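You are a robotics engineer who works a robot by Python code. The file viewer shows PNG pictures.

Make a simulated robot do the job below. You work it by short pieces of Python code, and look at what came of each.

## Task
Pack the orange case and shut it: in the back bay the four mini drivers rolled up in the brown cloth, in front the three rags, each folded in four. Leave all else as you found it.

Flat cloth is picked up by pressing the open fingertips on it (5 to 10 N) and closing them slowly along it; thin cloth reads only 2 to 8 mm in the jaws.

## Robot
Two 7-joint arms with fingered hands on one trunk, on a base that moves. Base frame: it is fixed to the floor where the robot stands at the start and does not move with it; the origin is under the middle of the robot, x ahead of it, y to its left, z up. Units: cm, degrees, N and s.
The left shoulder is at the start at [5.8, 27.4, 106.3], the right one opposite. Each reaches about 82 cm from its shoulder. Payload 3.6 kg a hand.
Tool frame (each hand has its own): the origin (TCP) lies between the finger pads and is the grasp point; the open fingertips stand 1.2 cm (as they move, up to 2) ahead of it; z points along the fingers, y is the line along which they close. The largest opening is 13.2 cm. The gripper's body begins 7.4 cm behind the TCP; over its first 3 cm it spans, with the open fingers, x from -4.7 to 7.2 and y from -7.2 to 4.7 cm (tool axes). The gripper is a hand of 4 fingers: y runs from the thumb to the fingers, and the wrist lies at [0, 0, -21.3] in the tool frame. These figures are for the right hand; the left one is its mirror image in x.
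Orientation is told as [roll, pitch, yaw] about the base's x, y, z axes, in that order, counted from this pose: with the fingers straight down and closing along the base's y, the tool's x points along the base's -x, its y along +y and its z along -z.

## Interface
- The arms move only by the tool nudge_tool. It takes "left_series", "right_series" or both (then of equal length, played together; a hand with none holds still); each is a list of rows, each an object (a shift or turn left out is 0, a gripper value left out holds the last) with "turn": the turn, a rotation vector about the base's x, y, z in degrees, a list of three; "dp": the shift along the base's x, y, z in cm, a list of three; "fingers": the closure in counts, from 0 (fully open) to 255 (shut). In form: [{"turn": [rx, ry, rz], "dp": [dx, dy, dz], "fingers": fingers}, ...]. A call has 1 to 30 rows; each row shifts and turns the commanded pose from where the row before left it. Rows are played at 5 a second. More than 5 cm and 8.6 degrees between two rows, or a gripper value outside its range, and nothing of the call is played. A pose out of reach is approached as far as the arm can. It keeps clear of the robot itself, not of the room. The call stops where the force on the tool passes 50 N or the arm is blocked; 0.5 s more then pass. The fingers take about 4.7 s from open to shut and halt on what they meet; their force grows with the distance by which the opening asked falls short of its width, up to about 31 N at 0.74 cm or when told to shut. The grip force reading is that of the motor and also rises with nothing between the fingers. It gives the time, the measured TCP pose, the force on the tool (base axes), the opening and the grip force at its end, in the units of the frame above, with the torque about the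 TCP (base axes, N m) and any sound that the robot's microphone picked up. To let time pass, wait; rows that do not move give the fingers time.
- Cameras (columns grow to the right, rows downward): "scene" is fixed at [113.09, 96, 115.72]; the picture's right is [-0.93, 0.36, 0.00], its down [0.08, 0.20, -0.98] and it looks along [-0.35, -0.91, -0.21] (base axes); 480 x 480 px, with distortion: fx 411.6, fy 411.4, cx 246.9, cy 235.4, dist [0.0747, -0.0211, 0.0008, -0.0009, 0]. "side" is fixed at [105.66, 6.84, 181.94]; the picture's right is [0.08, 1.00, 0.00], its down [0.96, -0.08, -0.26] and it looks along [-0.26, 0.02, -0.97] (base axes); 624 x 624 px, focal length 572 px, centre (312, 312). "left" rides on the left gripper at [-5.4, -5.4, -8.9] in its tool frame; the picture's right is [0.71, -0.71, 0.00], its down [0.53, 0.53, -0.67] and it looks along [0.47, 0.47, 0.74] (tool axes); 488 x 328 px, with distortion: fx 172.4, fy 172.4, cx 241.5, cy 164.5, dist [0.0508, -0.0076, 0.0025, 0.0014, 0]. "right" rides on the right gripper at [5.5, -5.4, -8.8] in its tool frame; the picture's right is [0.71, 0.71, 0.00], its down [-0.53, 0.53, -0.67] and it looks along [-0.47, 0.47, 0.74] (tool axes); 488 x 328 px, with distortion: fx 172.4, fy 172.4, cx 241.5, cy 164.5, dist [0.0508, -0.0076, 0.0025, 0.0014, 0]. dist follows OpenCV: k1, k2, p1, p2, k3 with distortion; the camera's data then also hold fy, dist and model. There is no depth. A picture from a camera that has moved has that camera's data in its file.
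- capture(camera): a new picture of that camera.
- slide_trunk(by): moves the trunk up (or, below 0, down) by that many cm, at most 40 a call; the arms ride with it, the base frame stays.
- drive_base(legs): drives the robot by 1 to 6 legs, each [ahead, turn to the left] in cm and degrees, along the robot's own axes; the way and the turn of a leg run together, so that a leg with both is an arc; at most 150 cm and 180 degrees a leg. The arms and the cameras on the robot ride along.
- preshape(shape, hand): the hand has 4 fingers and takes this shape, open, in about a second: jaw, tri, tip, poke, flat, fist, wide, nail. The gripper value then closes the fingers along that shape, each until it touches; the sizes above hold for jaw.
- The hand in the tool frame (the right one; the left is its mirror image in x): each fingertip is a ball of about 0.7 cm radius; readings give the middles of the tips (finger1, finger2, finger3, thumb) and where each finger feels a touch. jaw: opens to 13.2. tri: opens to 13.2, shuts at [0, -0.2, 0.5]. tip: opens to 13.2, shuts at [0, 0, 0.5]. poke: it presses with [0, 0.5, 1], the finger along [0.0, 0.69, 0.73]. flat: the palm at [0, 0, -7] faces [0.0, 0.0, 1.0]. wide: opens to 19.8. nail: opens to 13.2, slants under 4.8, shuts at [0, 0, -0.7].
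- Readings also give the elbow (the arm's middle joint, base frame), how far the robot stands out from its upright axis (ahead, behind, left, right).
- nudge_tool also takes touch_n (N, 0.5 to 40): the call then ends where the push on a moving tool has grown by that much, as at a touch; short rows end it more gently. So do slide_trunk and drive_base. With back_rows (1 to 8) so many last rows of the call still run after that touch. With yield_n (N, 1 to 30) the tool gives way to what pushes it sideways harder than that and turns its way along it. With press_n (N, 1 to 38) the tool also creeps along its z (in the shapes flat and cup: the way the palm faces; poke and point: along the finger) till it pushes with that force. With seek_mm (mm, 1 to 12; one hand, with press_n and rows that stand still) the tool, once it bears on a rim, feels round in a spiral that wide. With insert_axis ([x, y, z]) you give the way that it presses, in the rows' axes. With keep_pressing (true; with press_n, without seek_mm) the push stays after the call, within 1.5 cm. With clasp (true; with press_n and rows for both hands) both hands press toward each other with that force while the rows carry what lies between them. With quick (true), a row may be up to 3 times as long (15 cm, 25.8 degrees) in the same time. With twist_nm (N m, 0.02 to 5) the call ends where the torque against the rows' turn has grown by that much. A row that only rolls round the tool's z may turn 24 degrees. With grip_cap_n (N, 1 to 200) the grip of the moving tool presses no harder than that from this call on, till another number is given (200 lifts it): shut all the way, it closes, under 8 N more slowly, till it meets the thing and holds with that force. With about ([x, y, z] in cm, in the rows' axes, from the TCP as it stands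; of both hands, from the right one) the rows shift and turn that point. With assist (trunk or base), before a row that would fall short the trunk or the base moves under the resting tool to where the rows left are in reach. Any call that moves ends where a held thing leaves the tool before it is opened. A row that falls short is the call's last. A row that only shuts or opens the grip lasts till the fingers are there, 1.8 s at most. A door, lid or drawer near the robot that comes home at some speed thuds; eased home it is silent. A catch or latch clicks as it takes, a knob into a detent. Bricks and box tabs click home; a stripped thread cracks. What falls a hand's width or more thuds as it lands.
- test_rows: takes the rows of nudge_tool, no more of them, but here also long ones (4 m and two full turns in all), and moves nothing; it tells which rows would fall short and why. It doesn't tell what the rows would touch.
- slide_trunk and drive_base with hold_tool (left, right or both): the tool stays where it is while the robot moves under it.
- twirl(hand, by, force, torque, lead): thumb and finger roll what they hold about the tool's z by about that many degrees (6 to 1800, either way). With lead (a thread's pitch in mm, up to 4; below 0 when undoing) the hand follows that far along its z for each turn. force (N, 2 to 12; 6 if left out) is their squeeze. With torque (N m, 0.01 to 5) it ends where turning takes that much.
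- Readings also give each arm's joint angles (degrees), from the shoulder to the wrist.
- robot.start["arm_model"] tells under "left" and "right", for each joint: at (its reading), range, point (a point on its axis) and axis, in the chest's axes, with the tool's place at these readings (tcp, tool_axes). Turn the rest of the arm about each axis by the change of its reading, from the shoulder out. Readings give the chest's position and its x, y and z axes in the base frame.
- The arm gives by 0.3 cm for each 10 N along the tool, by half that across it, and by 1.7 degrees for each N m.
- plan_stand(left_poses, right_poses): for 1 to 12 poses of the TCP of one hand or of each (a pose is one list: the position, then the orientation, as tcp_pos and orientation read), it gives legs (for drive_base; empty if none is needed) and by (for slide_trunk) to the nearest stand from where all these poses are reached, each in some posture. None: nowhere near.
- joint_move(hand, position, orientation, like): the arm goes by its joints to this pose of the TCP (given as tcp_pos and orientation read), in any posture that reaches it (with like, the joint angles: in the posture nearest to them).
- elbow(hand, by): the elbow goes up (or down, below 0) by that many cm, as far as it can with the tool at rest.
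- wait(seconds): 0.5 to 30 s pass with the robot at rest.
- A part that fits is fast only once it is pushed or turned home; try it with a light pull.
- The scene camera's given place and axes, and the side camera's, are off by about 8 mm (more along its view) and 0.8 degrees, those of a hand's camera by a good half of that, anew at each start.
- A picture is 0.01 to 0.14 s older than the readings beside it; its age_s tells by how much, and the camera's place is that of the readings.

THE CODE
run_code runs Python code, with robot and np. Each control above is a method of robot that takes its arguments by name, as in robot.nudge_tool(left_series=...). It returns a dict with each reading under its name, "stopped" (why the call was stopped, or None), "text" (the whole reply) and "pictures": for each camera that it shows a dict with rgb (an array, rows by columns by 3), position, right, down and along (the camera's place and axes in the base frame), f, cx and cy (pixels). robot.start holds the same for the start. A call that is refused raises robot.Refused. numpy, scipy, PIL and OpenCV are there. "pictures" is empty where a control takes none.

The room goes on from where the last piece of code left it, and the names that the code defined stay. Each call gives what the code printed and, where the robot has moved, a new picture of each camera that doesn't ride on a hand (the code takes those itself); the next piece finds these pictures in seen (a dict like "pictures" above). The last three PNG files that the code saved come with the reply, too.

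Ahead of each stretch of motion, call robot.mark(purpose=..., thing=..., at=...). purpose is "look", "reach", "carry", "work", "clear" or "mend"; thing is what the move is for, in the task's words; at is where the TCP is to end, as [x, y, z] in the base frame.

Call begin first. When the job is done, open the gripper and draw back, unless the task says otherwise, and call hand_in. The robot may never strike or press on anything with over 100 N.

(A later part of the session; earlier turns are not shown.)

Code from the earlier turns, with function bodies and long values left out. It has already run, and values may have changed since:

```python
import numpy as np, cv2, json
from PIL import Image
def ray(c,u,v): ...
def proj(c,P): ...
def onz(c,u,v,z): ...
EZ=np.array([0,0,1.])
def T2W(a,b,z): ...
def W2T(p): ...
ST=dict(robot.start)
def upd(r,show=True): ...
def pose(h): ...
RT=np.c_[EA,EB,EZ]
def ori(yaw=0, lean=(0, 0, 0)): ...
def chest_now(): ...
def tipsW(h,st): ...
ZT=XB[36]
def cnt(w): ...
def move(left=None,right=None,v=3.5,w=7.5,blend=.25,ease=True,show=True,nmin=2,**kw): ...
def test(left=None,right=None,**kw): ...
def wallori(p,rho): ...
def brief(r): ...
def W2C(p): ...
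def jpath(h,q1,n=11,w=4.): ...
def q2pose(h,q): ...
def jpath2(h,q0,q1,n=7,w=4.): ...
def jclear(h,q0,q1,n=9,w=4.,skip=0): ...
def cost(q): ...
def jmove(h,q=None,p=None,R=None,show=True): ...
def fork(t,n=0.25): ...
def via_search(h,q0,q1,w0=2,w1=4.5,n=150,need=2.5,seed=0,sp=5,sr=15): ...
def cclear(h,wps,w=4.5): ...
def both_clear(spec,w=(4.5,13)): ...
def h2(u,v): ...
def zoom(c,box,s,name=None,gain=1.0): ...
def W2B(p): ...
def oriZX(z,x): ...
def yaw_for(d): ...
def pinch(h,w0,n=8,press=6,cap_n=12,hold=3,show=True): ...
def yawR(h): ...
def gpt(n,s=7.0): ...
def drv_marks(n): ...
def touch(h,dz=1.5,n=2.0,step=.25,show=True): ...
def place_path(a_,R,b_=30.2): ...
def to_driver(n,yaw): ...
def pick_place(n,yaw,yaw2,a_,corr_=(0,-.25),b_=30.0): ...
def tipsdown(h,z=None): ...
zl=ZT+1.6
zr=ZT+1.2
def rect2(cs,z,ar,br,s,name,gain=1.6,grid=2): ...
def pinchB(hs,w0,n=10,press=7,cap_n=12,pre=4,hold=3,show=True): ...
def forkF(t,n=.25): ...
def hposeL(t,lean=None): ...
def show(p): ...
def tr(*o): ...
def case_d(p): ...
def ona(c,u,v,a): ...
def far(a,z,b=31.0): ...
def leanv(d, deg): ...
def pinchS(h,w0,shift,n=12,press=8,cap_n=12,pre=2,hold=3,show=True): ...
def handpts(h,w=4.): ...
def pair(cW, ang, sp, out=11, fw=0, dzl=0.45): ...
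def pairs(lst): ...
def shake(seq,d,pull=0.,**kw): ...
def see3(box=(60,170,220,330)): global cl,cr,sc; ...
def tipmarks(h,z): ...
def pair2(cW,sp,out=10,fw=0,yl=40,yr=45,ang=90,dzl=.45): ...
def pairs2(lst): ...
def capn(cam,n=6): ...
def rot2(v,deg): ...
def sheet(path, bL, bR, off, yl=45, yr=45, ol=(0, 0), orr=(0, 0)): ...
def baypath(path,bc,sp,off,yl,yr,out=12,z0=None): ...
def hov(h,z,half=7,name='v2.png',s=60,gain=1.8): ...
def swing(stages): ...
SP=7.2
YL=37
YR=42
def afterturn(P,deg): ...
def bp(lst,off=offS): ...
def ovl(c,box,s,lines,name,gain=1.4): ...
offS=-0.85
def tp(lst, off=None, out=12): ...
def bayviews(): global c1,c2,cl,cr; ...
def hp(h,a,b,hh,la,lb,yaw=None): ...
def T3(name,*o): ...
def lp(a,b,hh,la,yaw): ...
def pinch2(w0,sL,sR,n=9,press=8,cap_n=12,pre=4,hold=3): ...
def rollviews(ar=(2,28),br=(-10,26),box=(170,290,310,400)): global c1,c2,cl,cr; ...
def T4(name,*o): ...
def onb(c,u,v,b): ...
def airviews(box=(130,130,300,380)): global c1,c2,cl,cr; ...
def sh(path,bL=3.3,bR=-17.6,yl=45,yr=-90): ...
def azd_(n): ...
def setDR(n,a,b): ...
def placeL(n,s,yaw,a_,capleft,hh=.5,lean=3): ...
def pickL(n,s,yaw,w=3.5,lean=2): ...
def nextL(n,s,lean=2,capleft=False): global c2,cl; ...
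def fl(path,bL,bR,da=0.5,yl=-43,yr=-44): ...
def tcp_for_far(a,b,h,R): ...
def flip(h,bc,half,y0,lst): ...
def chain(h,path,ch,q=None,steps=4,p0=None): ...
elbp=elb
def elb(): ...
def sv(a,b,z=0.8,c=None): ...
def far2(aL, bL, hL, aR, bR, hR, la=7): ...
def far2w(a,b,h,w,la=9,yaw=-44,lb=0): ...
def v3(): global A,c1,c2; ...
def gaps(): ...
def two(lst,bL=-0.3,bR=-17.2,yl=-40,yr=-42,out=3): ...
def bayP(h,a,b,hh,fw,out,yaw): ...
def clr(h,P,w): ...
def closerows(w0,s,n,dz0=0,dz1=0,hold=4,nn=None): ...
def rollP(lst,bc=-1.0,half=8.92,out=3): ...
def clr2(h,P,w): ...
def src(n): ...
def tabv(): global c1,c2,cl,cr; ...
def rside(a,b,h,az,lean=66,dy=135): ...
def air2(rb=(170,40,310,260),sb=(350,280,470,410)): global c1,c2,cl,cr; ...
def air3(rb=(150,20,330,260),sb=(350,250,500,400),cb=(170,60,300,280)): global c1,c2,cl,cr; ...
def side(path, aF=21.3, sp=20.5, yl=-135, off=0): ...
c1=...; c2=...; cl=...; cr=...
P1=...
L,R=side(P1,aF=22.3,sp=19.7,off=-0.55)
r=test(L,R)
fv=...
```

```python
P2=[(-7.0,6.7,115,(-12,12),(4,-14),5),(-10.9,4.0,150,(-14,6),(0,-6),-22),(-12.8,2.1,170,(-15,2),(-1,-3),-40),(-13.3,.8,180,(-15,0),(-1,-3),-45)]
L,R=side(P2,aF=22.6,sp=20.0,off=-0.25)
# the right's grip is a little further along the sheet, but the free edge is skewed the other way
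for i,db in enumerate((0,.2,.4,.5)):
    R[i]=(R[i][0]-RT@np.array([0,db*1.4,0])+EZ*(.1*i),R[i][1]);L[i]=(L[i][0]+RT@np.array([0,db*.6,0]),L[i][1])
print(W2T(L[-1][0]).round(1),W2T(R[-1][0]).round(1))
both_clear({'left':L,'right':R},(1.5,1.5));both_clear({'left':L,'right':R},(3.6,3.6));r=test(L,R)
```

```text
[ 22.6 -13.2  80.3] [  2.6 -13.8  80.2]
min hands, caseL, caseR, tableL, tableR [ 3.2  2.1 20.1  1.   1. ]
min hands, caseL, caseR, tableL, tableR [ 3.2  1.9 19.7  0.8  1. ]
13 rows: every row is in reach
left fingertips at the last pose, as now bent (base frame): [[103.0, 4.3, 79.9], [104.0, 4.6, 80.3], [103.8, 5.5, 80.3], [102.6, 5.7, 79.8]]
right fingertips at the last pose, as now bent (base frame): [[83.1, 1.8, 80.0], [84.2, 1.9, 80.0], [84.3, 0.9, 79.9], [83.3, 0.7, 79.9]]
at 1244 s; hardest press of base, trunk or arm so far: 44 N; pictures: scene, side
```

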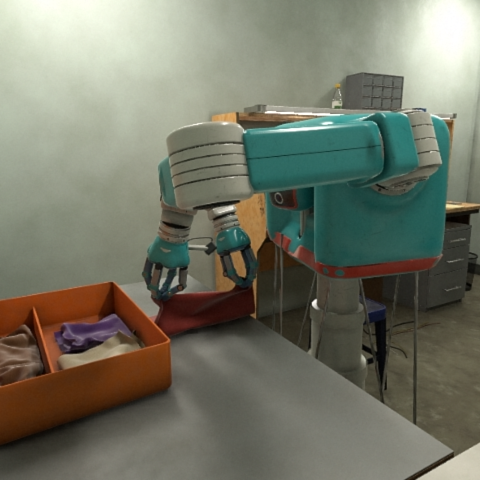

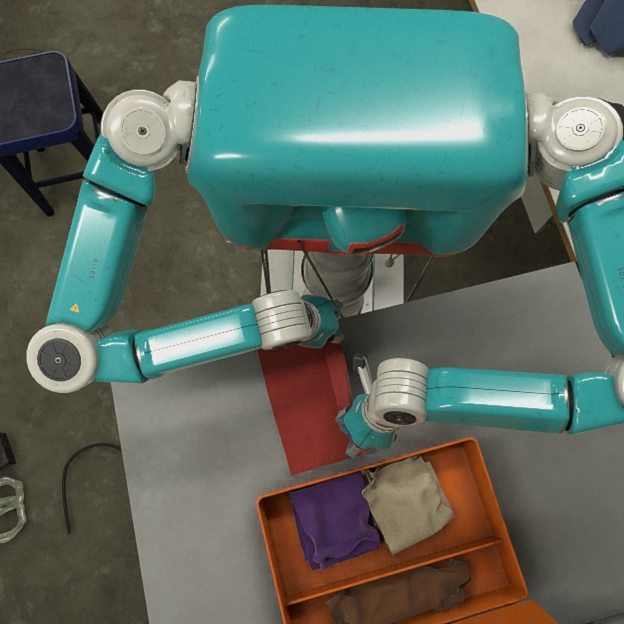

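```python
robot.mark(purpose='work',thing='red rag, first fold',at=L[-1][0].round(1).tolist())
move(L,R,v=1.3,w=6);gaps();fv()
```

```text
t=1247.2 stopped=None
 l: T[22.57, -13.26, 80.26] o[10.7, 10.5, -124.9] F[0.4, 0.1, 2.0] open 1.54 g 13.3 q[86, 4, -91, 72, -110, 75, -118]
 r: T[2.61, -13.77, 80.16] o[2.8, 1.3, -36.1] F[0.8, 0.5, 0.1] open 1.38 g 12.9 q[52, 41, -75, 135, 56, -92, 40]
elbows [ 20.   14.  110.4] [ -3.1 -43.3 100.4]
left opposite tips 1.42 1.74 open 1.54
right opposite tips 1.52 1.51 open 1.38
at 1247 s; hardest press of base, trunk or arm so far: 44 N; pictures: scene, side, v1.png, v3.png, v2.png
```

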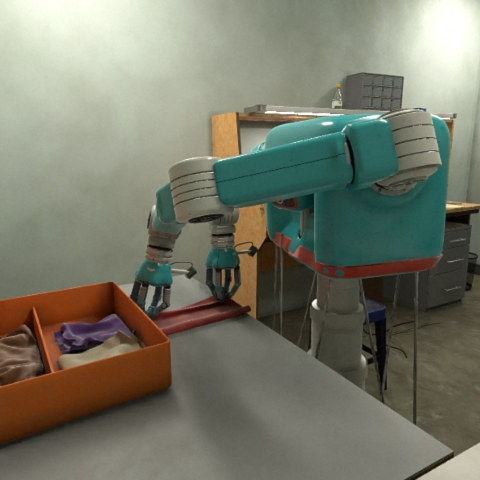

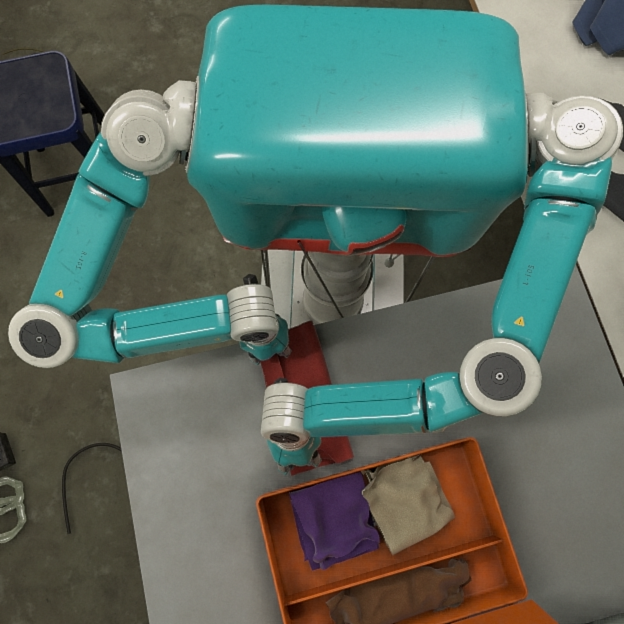

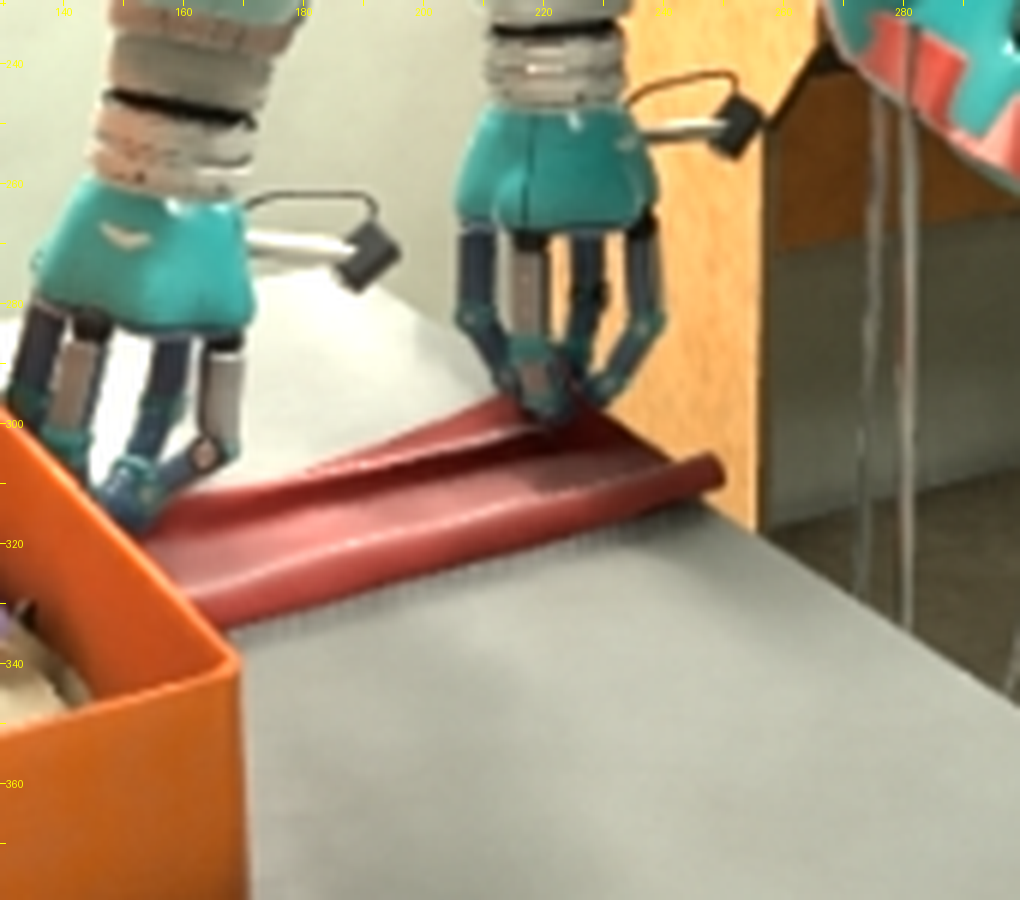

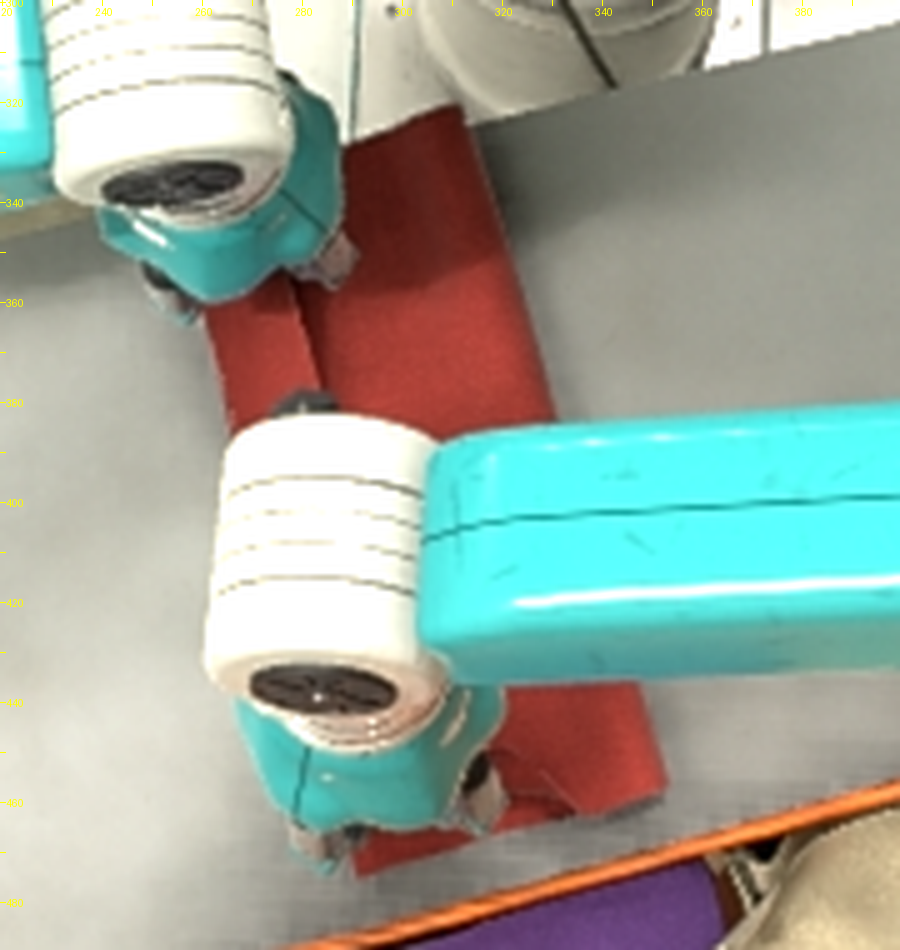

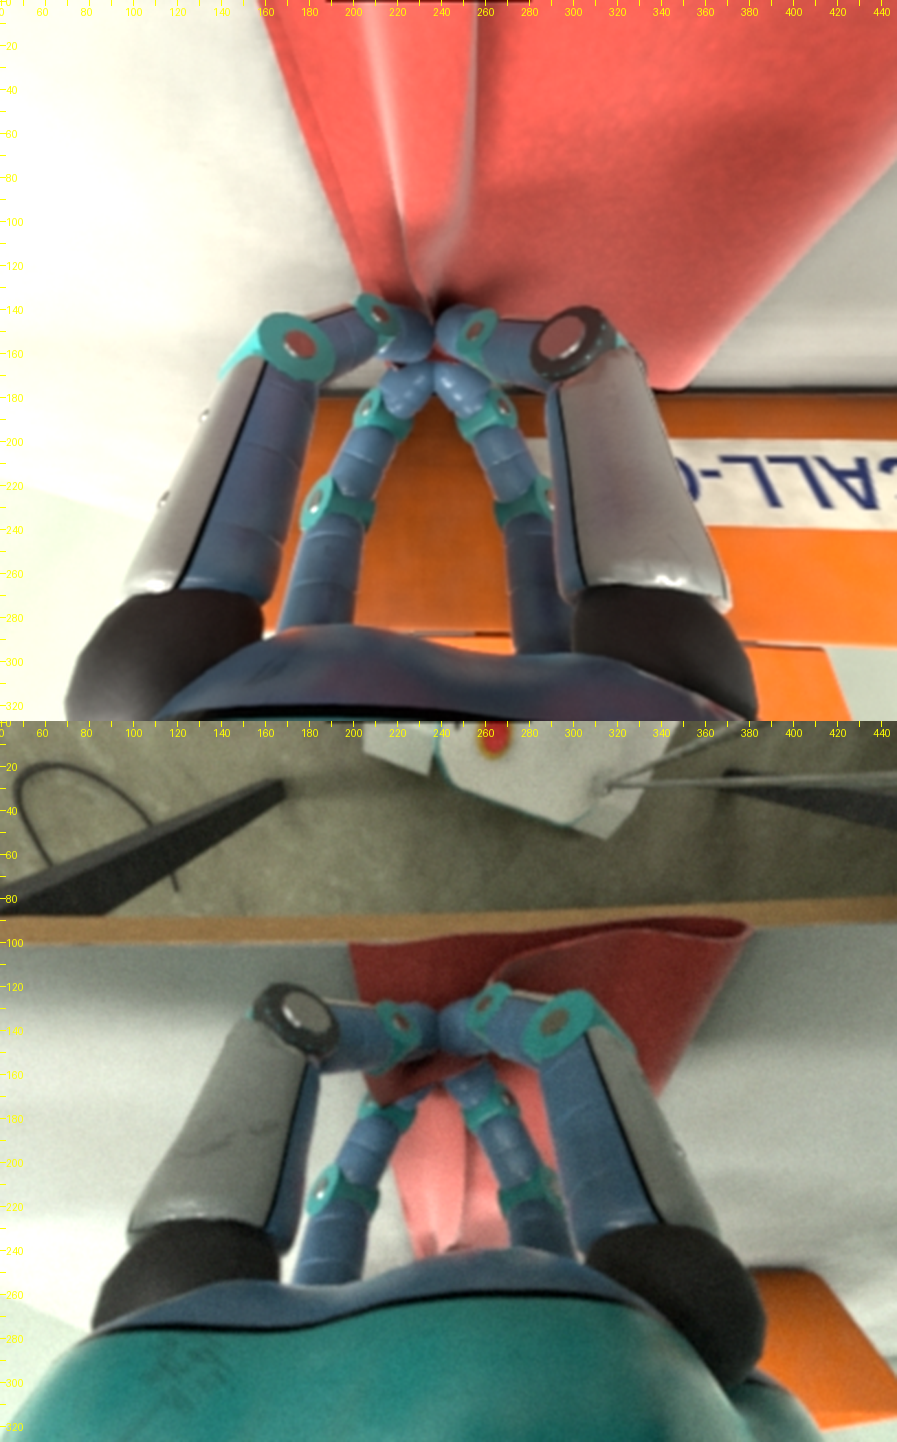

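```python
for uv in [(353,458),(312,320),(330,383)]: print('crease',uv,W2T(onz(c2,*uv,ZT+.6)).round(1))
pl,Rl=pose('left');pr,Rr=pose('right')
robot.mark(purpose='clear',thing='red rag',at=pl.round(1).tolist())
n=8
def vec(a,b,z): return (RT@np.array([a,b,z])).tolist()
rl=[{'dp':vec(0,-.05,-.05),'fingers':cnt(.5+3.0*(k+1)/n)} for k in range(n)]+[{'dp':[0,0,0]}]*2
rr=[{'dp':vec(-.1,-.02,-.04),'fingers':cnt(.5+3.0*(k+1)/n)} for k in range(n)]+[{'dp':vec(-.5,-.1,0)}]*2
upd(robot.nudge_tool(left_series=rl,right_series=rr));fv()
```

```text
crease (353, 458) [25.3 -4.1 78.5]
crease (312, 320) [-0.5 -5.1 78.5]
crease (330, 383) [11.6 -4.7 78.5]
t=1249.7 stopped=None
 l: T[22.64, -13.62, 79.91] o[10.8, 10.5, -124.9] F[0.9, 0.3, 2.1] open 3.06 g 0.1 q[86, 3, -91, 71, -110, 75, -119]
 r: T[0.77, -14.13, 79.78] o[2.8, 1.4, -36.0] F[0.3, 0.5, 0.0] open 3.4 g 0.0 q[50, 42, -77, 138, 54, -93, 41]
elbows [ 19.7  13.7 110.1] [ -4.1 -43.8 100. ]
at 1251 s; hardest press of base, trunk or arm so far: 44 N; pictures: scene, side, v1.png, v3.png, v2.png
```

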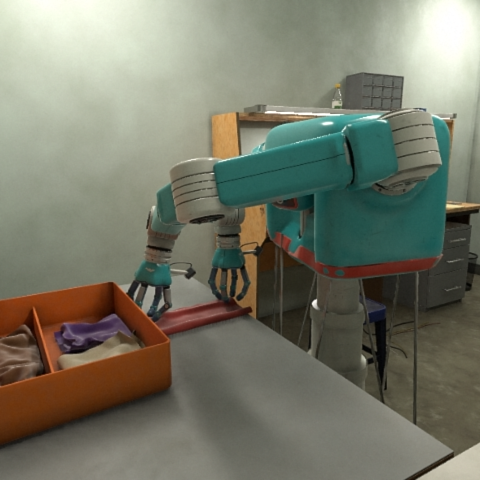

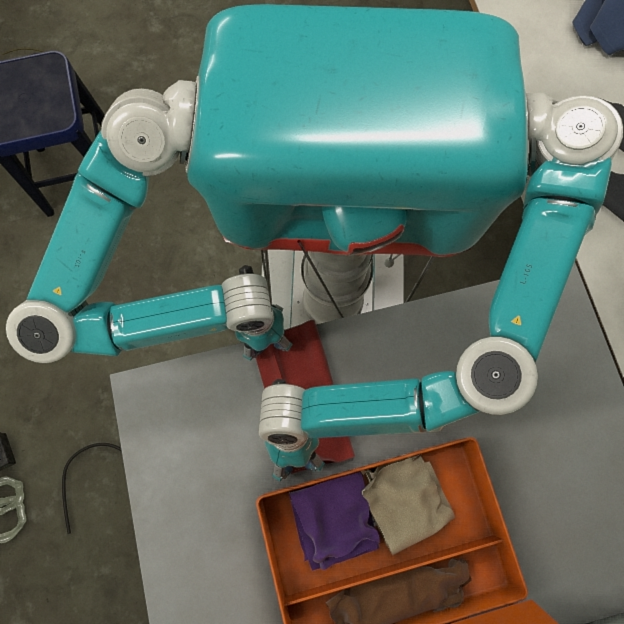

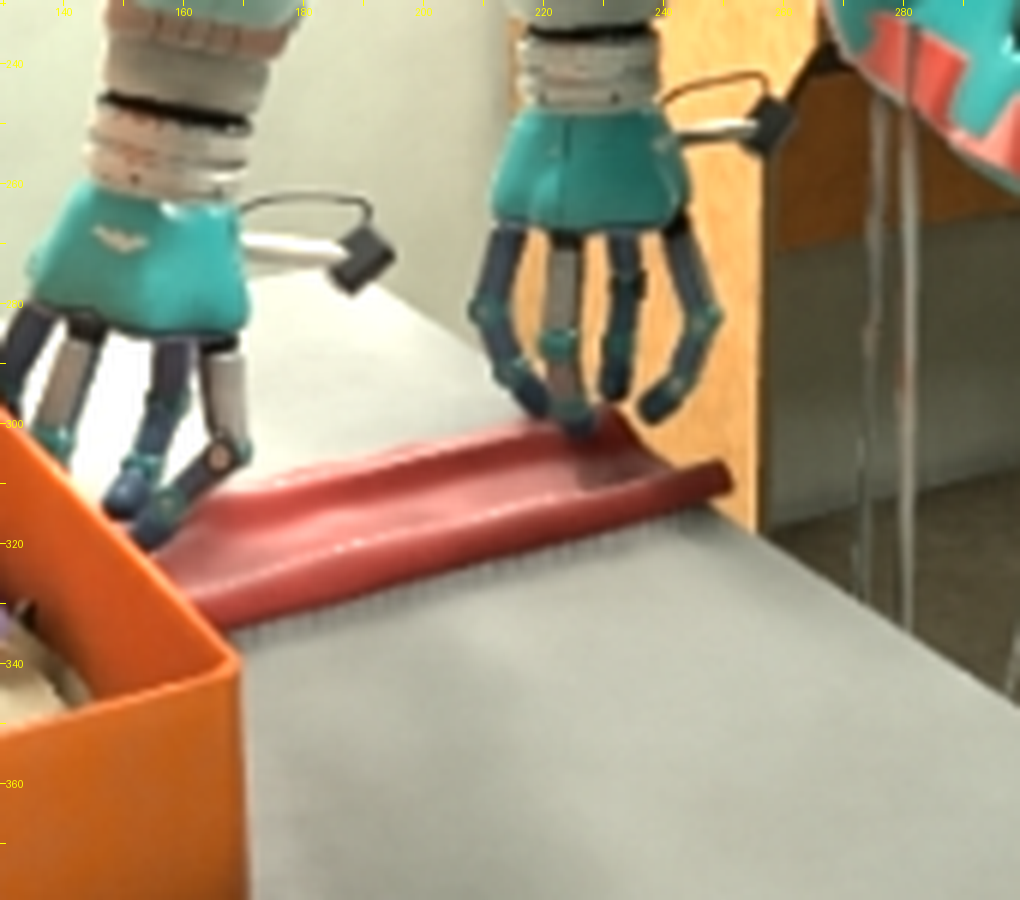

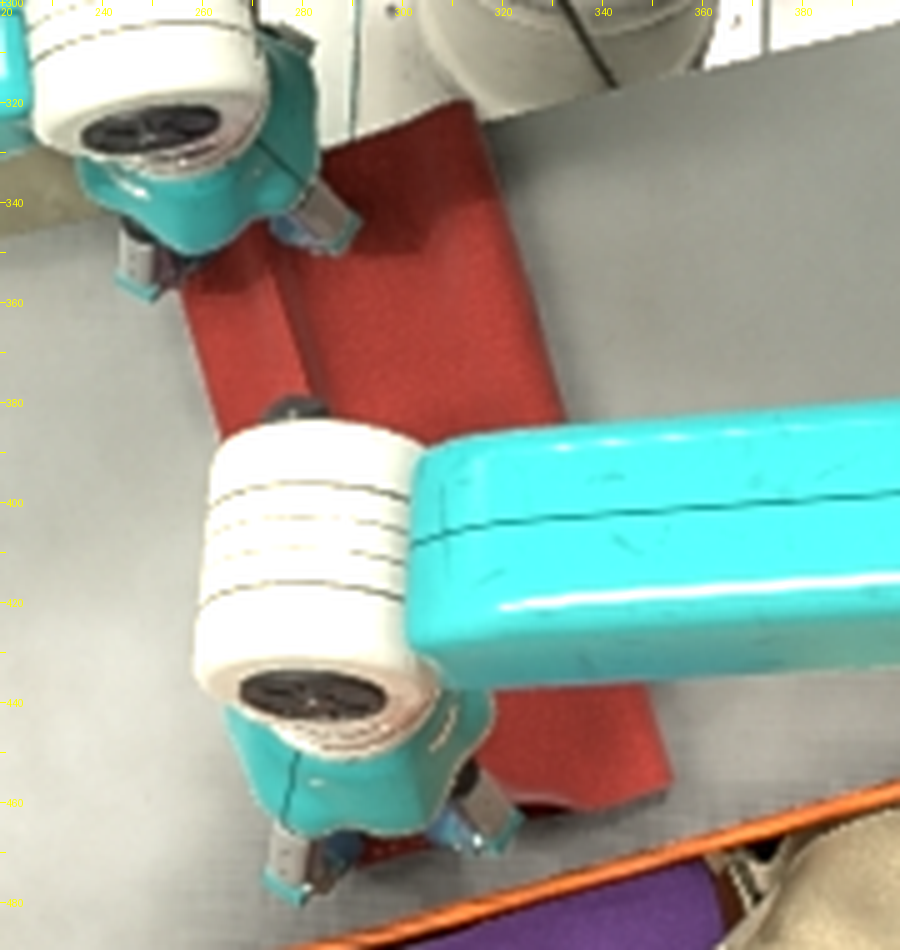

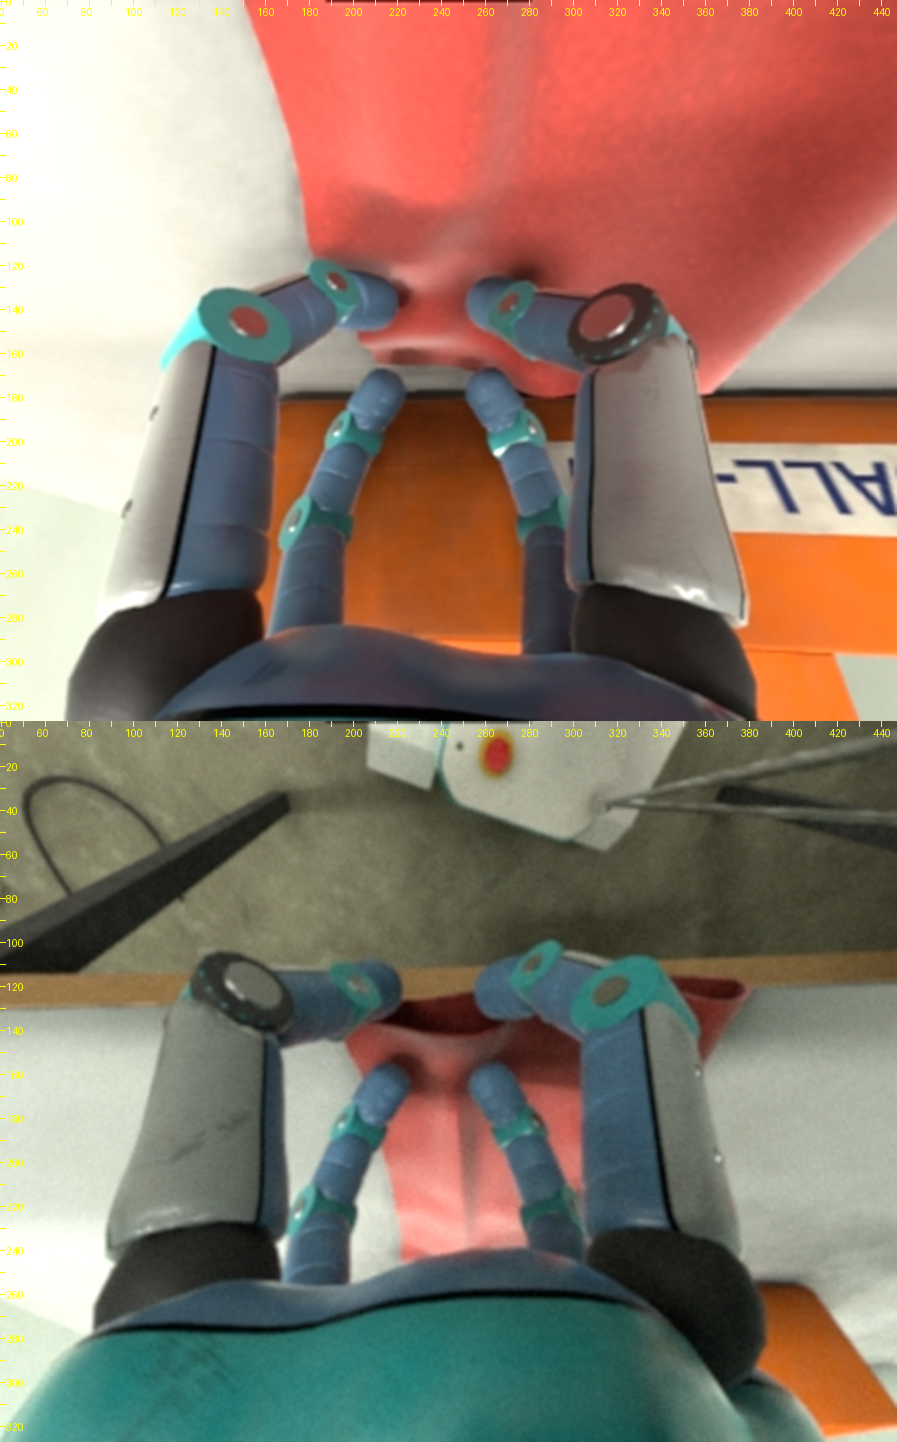

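```python
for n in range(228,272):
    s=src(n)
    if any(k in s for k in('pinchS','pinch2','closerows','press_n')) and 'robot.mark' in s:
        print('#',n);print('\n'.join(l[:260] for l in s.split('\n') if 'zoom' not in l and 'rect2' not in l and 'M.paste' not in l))
print(SP,YL,YR,offS)
```

```text
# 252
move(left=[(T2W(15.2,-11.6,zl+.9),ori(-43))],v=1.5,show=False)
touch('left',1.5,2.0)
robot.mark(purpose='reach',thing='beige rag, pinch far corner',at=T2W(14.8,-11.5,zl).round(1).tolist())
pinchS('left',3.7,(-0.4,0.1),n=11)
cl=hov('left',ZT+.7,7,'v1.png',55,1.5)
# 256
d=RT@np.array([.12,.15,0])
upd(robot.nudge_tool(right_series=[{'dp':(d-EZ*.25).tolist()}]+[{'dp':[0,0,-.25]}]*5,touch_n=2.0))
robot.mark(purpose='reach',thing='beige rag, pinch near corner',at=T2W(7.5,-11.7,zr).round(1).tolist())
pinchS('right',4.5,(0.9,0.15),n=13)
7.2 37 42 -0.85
at 1251 s; hardest press of base, trunk or arm so far: 44 N; pictures: none, as the robot has not moved
```

```python
L=[(T2W(22.2,-13.4,zl+3.5),ori(-135,leanv((-1,0),13))),(T2W(21.8,-9.5,zl+5.5),ori(-135,leanv((-1,0),9))),(T2W(21.8,-6.3,zl+4.5),ori(-135,leanv((-1,0),5)),3.7)]
R=[(T2W(1.2,-14.5,zr+3.8),ori(-45,leanv((0,-1),4))),(T2W(7,-20,zr+7),ori(-45,leanv((0,-1),8))),(T2W(15,-21,zr+7),ori(-45,leanv((0,-1),10)),4.4)]
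both_clear({'left':L,'right':R},(3.7,4.4));r=test(L,R)
ch=chest_now()
YL,YR=-135,-45
La,Ra=tp([(22.5,1,10,4,-9.5),(22.8,9.9,65,2,-9.5),(27.5,10.9,50,4,-9.5)],0);Lb,Rb=bp([(5.5,10,20,6,-6.7),(11,8.6,15,10,-6.7),(14.5,7.8,20,16,-6.7),(17.8,7.5,30,27,-6.7),(17.6,10.4,60,24,-6.7),(14.5,9.2,85,14,-6.7)],0)
Lc=[hp('left',4.5,-3.1,3,22,12)];Rc=[hp('right',5,-10.3,3,15,-14)]
for h,P in(('left',L+La+Lb+Lc),('right',R+Ra+Rb+Rc)):
    for q,e1,e2,_ in chain(h,P,ch,p0=pose(h)): print(h,q.round(0),round(e1,1),round(e2,1),elbp(h,q,ch))
r2=test(L+La+Lb+Lc,R+Ra+Rb+Rc);both_clear({'left':L+La+Lb+Lc,'right':R+Ra+Rb+Rc},(1.5,1.5))
```

```text
min hands, caseL, caseR, tableL, tableR [3.7 2.  9.3 1.1 1.3]
8 rows: every row is in reach
left fingertips at the last pose, as now bent (base frame): [[100.2, 9.8, 83.3], [103.5, 10.3, 83.5], [102.9, 13.7, 83.5], [99.7, 13.1, 83.3]]
right fingertips at the last pose, as now bent (base frame): [[95.2, -2.4, 85.9], [98.6, -1.9, 85.9], [99.1, -5.2, 85.3], [95.7, -5.7, 85.2]]
left [  88.    5.  -88.   74. -106.   77. -120.] 0.0 0.0 [20. 14. 34.]
left [  87.   14.  -86.   85. -103.   79. -118.] 0.0 0.0 [23. 18. 35.]
left [  85.   19.  -86.   90. -101.   78. -120.] 0.0 0.0 [24. 21. 34.]
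left [  77.   26.  -87.   96. -111.   65. -120.] 0.0 0.0 [24. 26. 31.]
left [  84.   30.  -80.  100.  -99.   71. -122.] 0.0 0.0 [25. 27. 36.]
left [  85.   31.  -79.   93.  -98.   71. -129.] 0.0 0.0 [25. 27. 37.]
left [  85.   30.  -79.   82.  -97.   70. -138.] 0.0 0.0 [25. 27. 37.]
left [  84.   27.  -80.   71.  -99.   67. -146.] 0.0 0.0 [25. 26. 36.]
left [  84.   26.  -81.   66. -103.   63. -147.] 0.0 0.0 [25. 25. 35.]
left [  84.   25.  -85.   66. -115.   58. -141.] 0.0 0.0 [25. 25. 35.]
left [  86.   27.  -83.   66. -109.   62. -145.] 0.0 0.0 [25. 25. 37.]
left [  85.   26.  -80.   65. -100.   66. -150.] 0.0 0.0 [25. 25. 36.]
left [  76.   16.  -71.   45.  -77.   82. -169.] 0.0 0.0 [23. 21. 30.]
right [ 52.  44. -72. 140.  61. -94.  41.] 0.0 0.0 [ -3. -44.  24.]
right [ 54.  56. -62. 133.  75. -86.  23.] 0.0 0.0 [ -6. -49.  29.]
right [ 58.  51. -61. 115.  79. -84.  11.] 0.0 0.0 [ -3. -47.  29.]
right [ 60.  32. -66.  94.  70. -77.   9.] 0.0 0.0 [  2. -39.  25.]
right [ 68.  35. -61.  98.  79. -86.  11.] 0.0 0.0 [  4. -40.  29.]
right [ 71.  31. -60.  87.  79. -85.   5.] 0.0 0.0 [  5. -38.  30.]
right [ 75.  24. -61.  70.  79. -82.  -5.] 0.0 0.0 [  7. -34.  31.]
right [ 78.  16. -61.  51.  77. -76. -16.] 0.0 0.0 [  9. -30.  31.]
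right [ 79.  12. -61.  41.  75. -68. -21.] 0.0 0.0 [  9. -27.  31.]
right [ 77.  12. -62.  42.  69. -57. -19.] 0.0 0.0 [  9. -27.  31.]
right [ 81.  12. -60.  40.  73. -62. -20.] 0.0 0.0 [  9. -27.  32.]
right [ 81.  11. -60.  38.  77. -71. -23.] 0.0 0.0 [ 10. -26.  33.]
right [ 82.  -1. -61.  11.  89. -90. -37.] 0.2 0.7 [  9. -20.  31.]
28 rows: right hand would fall short: row 27 (row 27: the arm is stretched; short by 0.3 cm and 1.0 degrees; the last pose is in reach with the trunk moved by -5.0 cm; with assist the robot looks for a place from which the rows are in reach)
left fingertips at the last pose, as now bent (base frame): [[110.2, 12.0, 83.4], [113.3, 12.3, 82.2], [112.6, 15.6, 81.5], [109.5, 15.1, 82.8]]
right fingertips at the last pose, as now bent (base frame): [[111.3, 8.2, 82.9], [114.5, 8.9, 82.1], [115.0, 5.7, 81.3], [111.7, 5.0, 82.0]]
min hands, caseL, caseR, tableL, tableR [1.2 1.4 1.6 1.4 1.5]
at 1251 s; hardest press of base, trunk or arm so far: 44 N; pictures: scene, side
```

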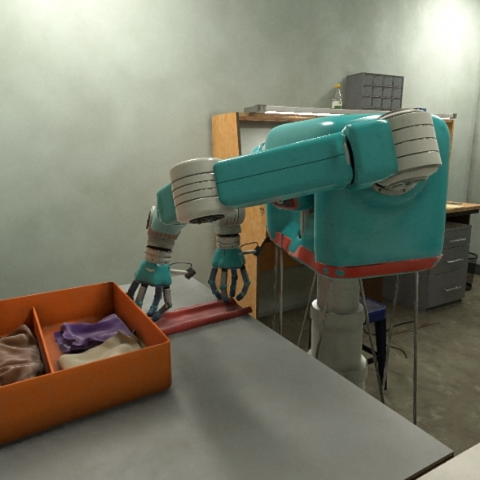

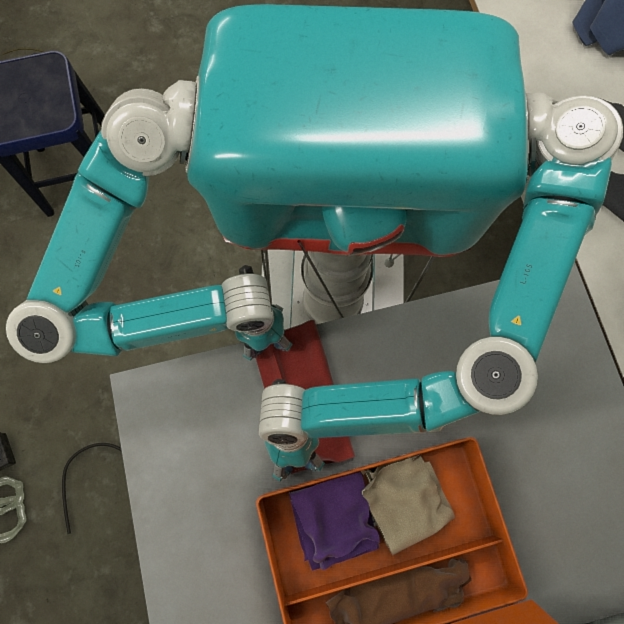

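```python
robot.mark(purpose='reach',thing='red rag, far corners of the strip',at=L[-1][0].round(1).tolist())
move(L,R,v=2.2,w=6)
c1=capn('scene',6);c2=capn('side',8);cr=capn('right',5);cl=capn('left',5)
rect2([cl],ZT+.6,(12,28),(-19,-1),50,'v1.png',1.3);rect2([c2],ZT+.6,(-3,28),(-22,0),32,'v3.png',1.6);zoom(cl,(80,0,420,240),3,'v2.png',1.2)
```

```text
t=1253.5 stopped=None
 l: T[21.81, -6.28, 83.98] o[3.7, 3.7, -125.7] F[1.0, 0.0, 1.8] open 3.68 g 0.1 q[85, 20, -86, 91, -101, 78, -119]
 r: T[14.98, -21.05, 86.04] o[6.9, 7.0, -35.6] F[-0.1, 0.5, 0.2] open 4.28 g 0.1 q[58, 51, -61, 115, 79, -84, 11]
elbows [ 23.9  21.5 112.6] [ -3.5 -46.9 106.9]
at 1253 s; hardest press of base, trunk or arm so far: 44 N; pictures: scene, side, v1.png, v3.png, v2.png
```

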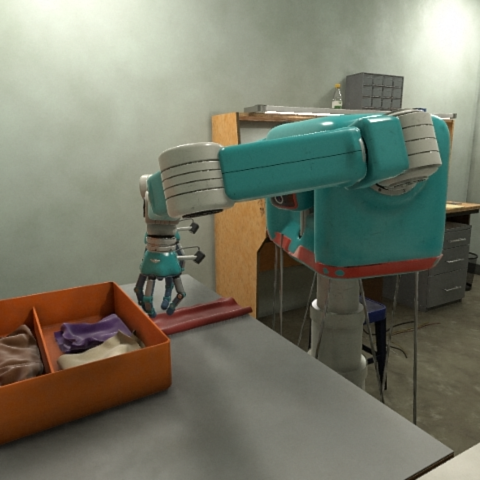

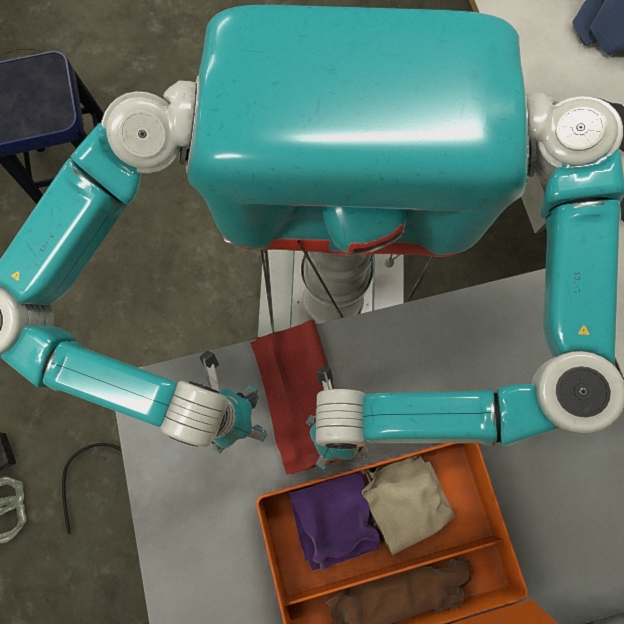

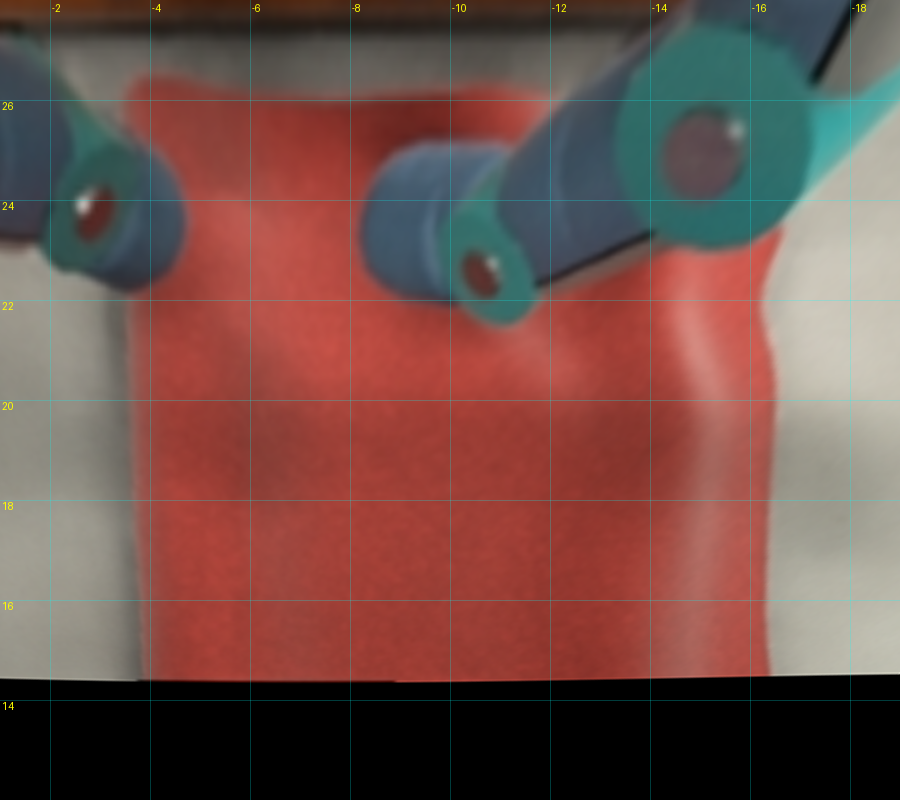

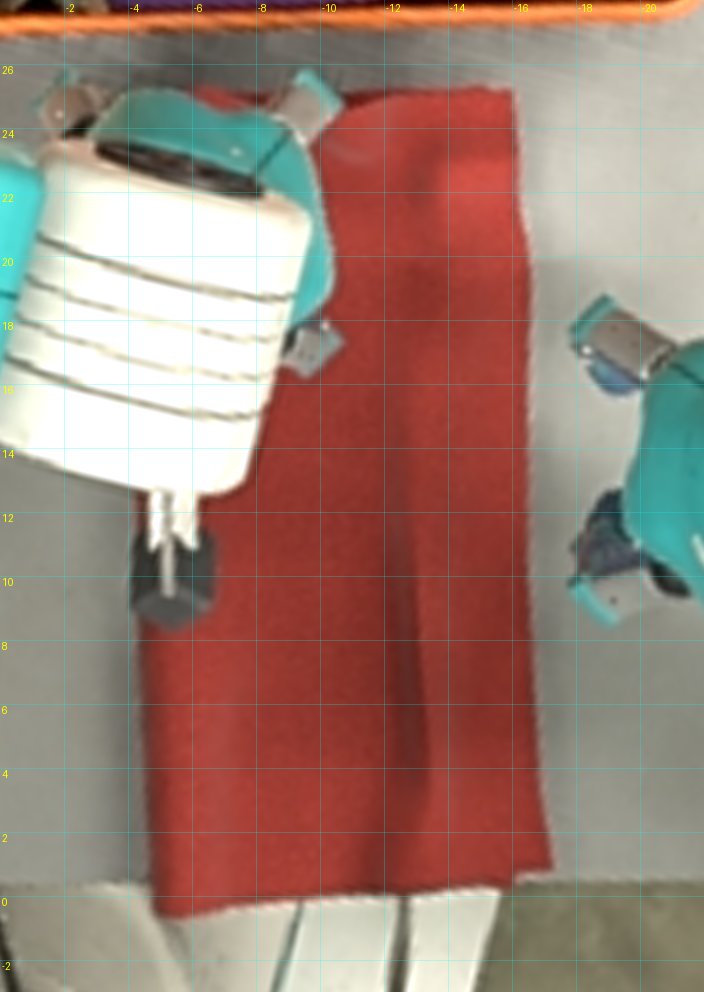

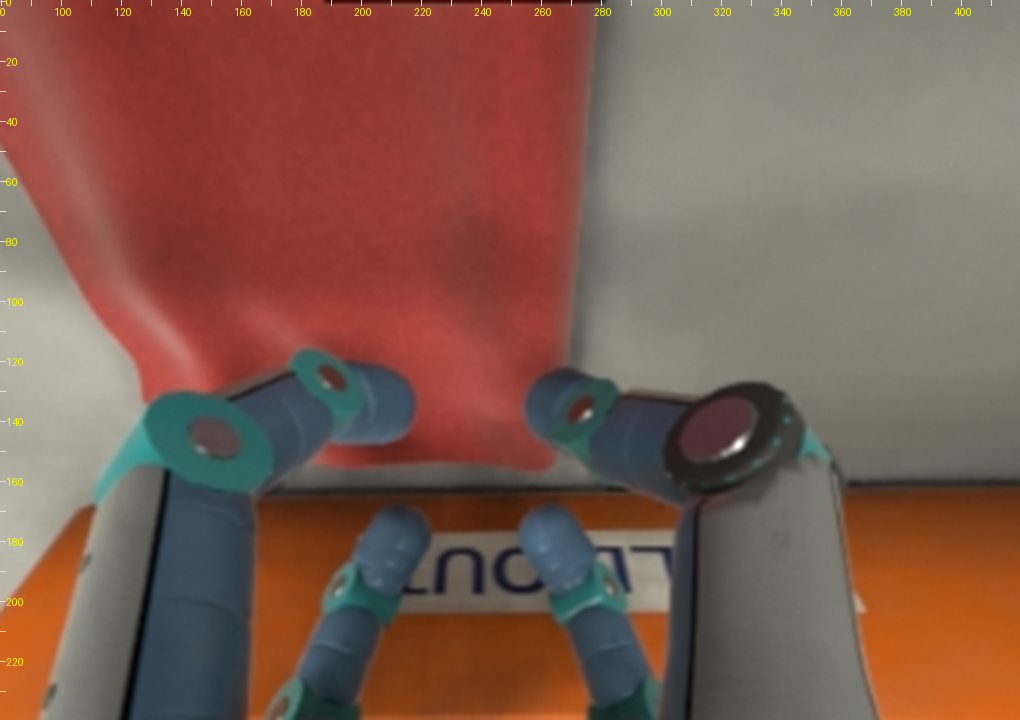

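```python
L=[(T2W(22.5,-6.0,zl+1.4),ori(-135,leanv((-1,0),2)))]
both_clear({'left':L},(3.7,4.4))
robot.mark(purpose='reach',thing='red rag, pinch far corner at the crease',at=T2W(22.5,-6,zl).round(1).tolist())
move(left=L,v=1.5,show=False)
touch('left',2.0,2.0)
pinchS('left',3.7,(0,0),n=12,cap_n=13,press=8,pre=4);gaps()
c2=capn('side',6);cl=capn('left',5);cr=capn('right',5)
zoom(cl,(80,0,420,240),3,'v2.png',1.2);rect2([cr],ZT+.6,(12,28),(-20,-1),50,'v1.png',1.3);rect2([c2],ZT+.6,(-3,28),(-22,0),32,'v3.png',1.6)
```

```text
min hands, caseL, caseR, tableL, tableR [7.6 1.1 9.3 1.7 6.6]
t=1256.6 stopped=stopped in row 6 (left hand): the force on the tool changed by as much as was asked; the commanded pose now lies on the row's line, as far along as the tool got
 l: T[22.39, -6.03, 79.82] o[1.1, 1.3, -125.7] F[0.7, 0.3, 2.1] open 3.8 g 0.1 q[81, 18, -88, 84, -101, 74, -125]
 r: T[14.93, -21.02, 86.04] o[6.9, 6.9, -35.6] F[0.0, 0.5, 0.2] open 4.28 g 0.1 q[58, 51, -61, 115, 79, -84, 11]
  stopped in row 6 (left hand): the force on the tool changed by as much as was asked; the commanded pose now lies on the row's line, as far along as the tool got
elbows [ 23.4  21.6 109.8] [ -3.5 -46.9 106.8]
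t=1261.6 stopped=None
 l: T[22.51, -6.08, 79.4] o[1.3, 1.3, -125.7] F[0.8, 0.4, 8.4] open 1.89 g 13.2 q[80, 18, -88, 84, -101, 74, -125]
 r: T[14.94, -20.98, 86.08] o[6.9, 6.9, -35.6] F[0.0, 0.6, 0.2] open 4.28 g 0.1 q[58, 51, -61, 115, 79, -84, 11]
  left_mean force: [0.73, 0.4, 7.17]
  right_mean force: [0.01, 0.48, 0.14]
elbows [ 23.4  21.5 109.6] [ -3.5 -46.9 106.8]
left opposite tips 1.83 2.06 open 1.89
right opposite tips 5.83 5.67 open 4.28
at 1262 s; hardest press of base, trunk or arm so far: 44 N; pictures: scene, side, v2.png, v1.png, v3.png
```

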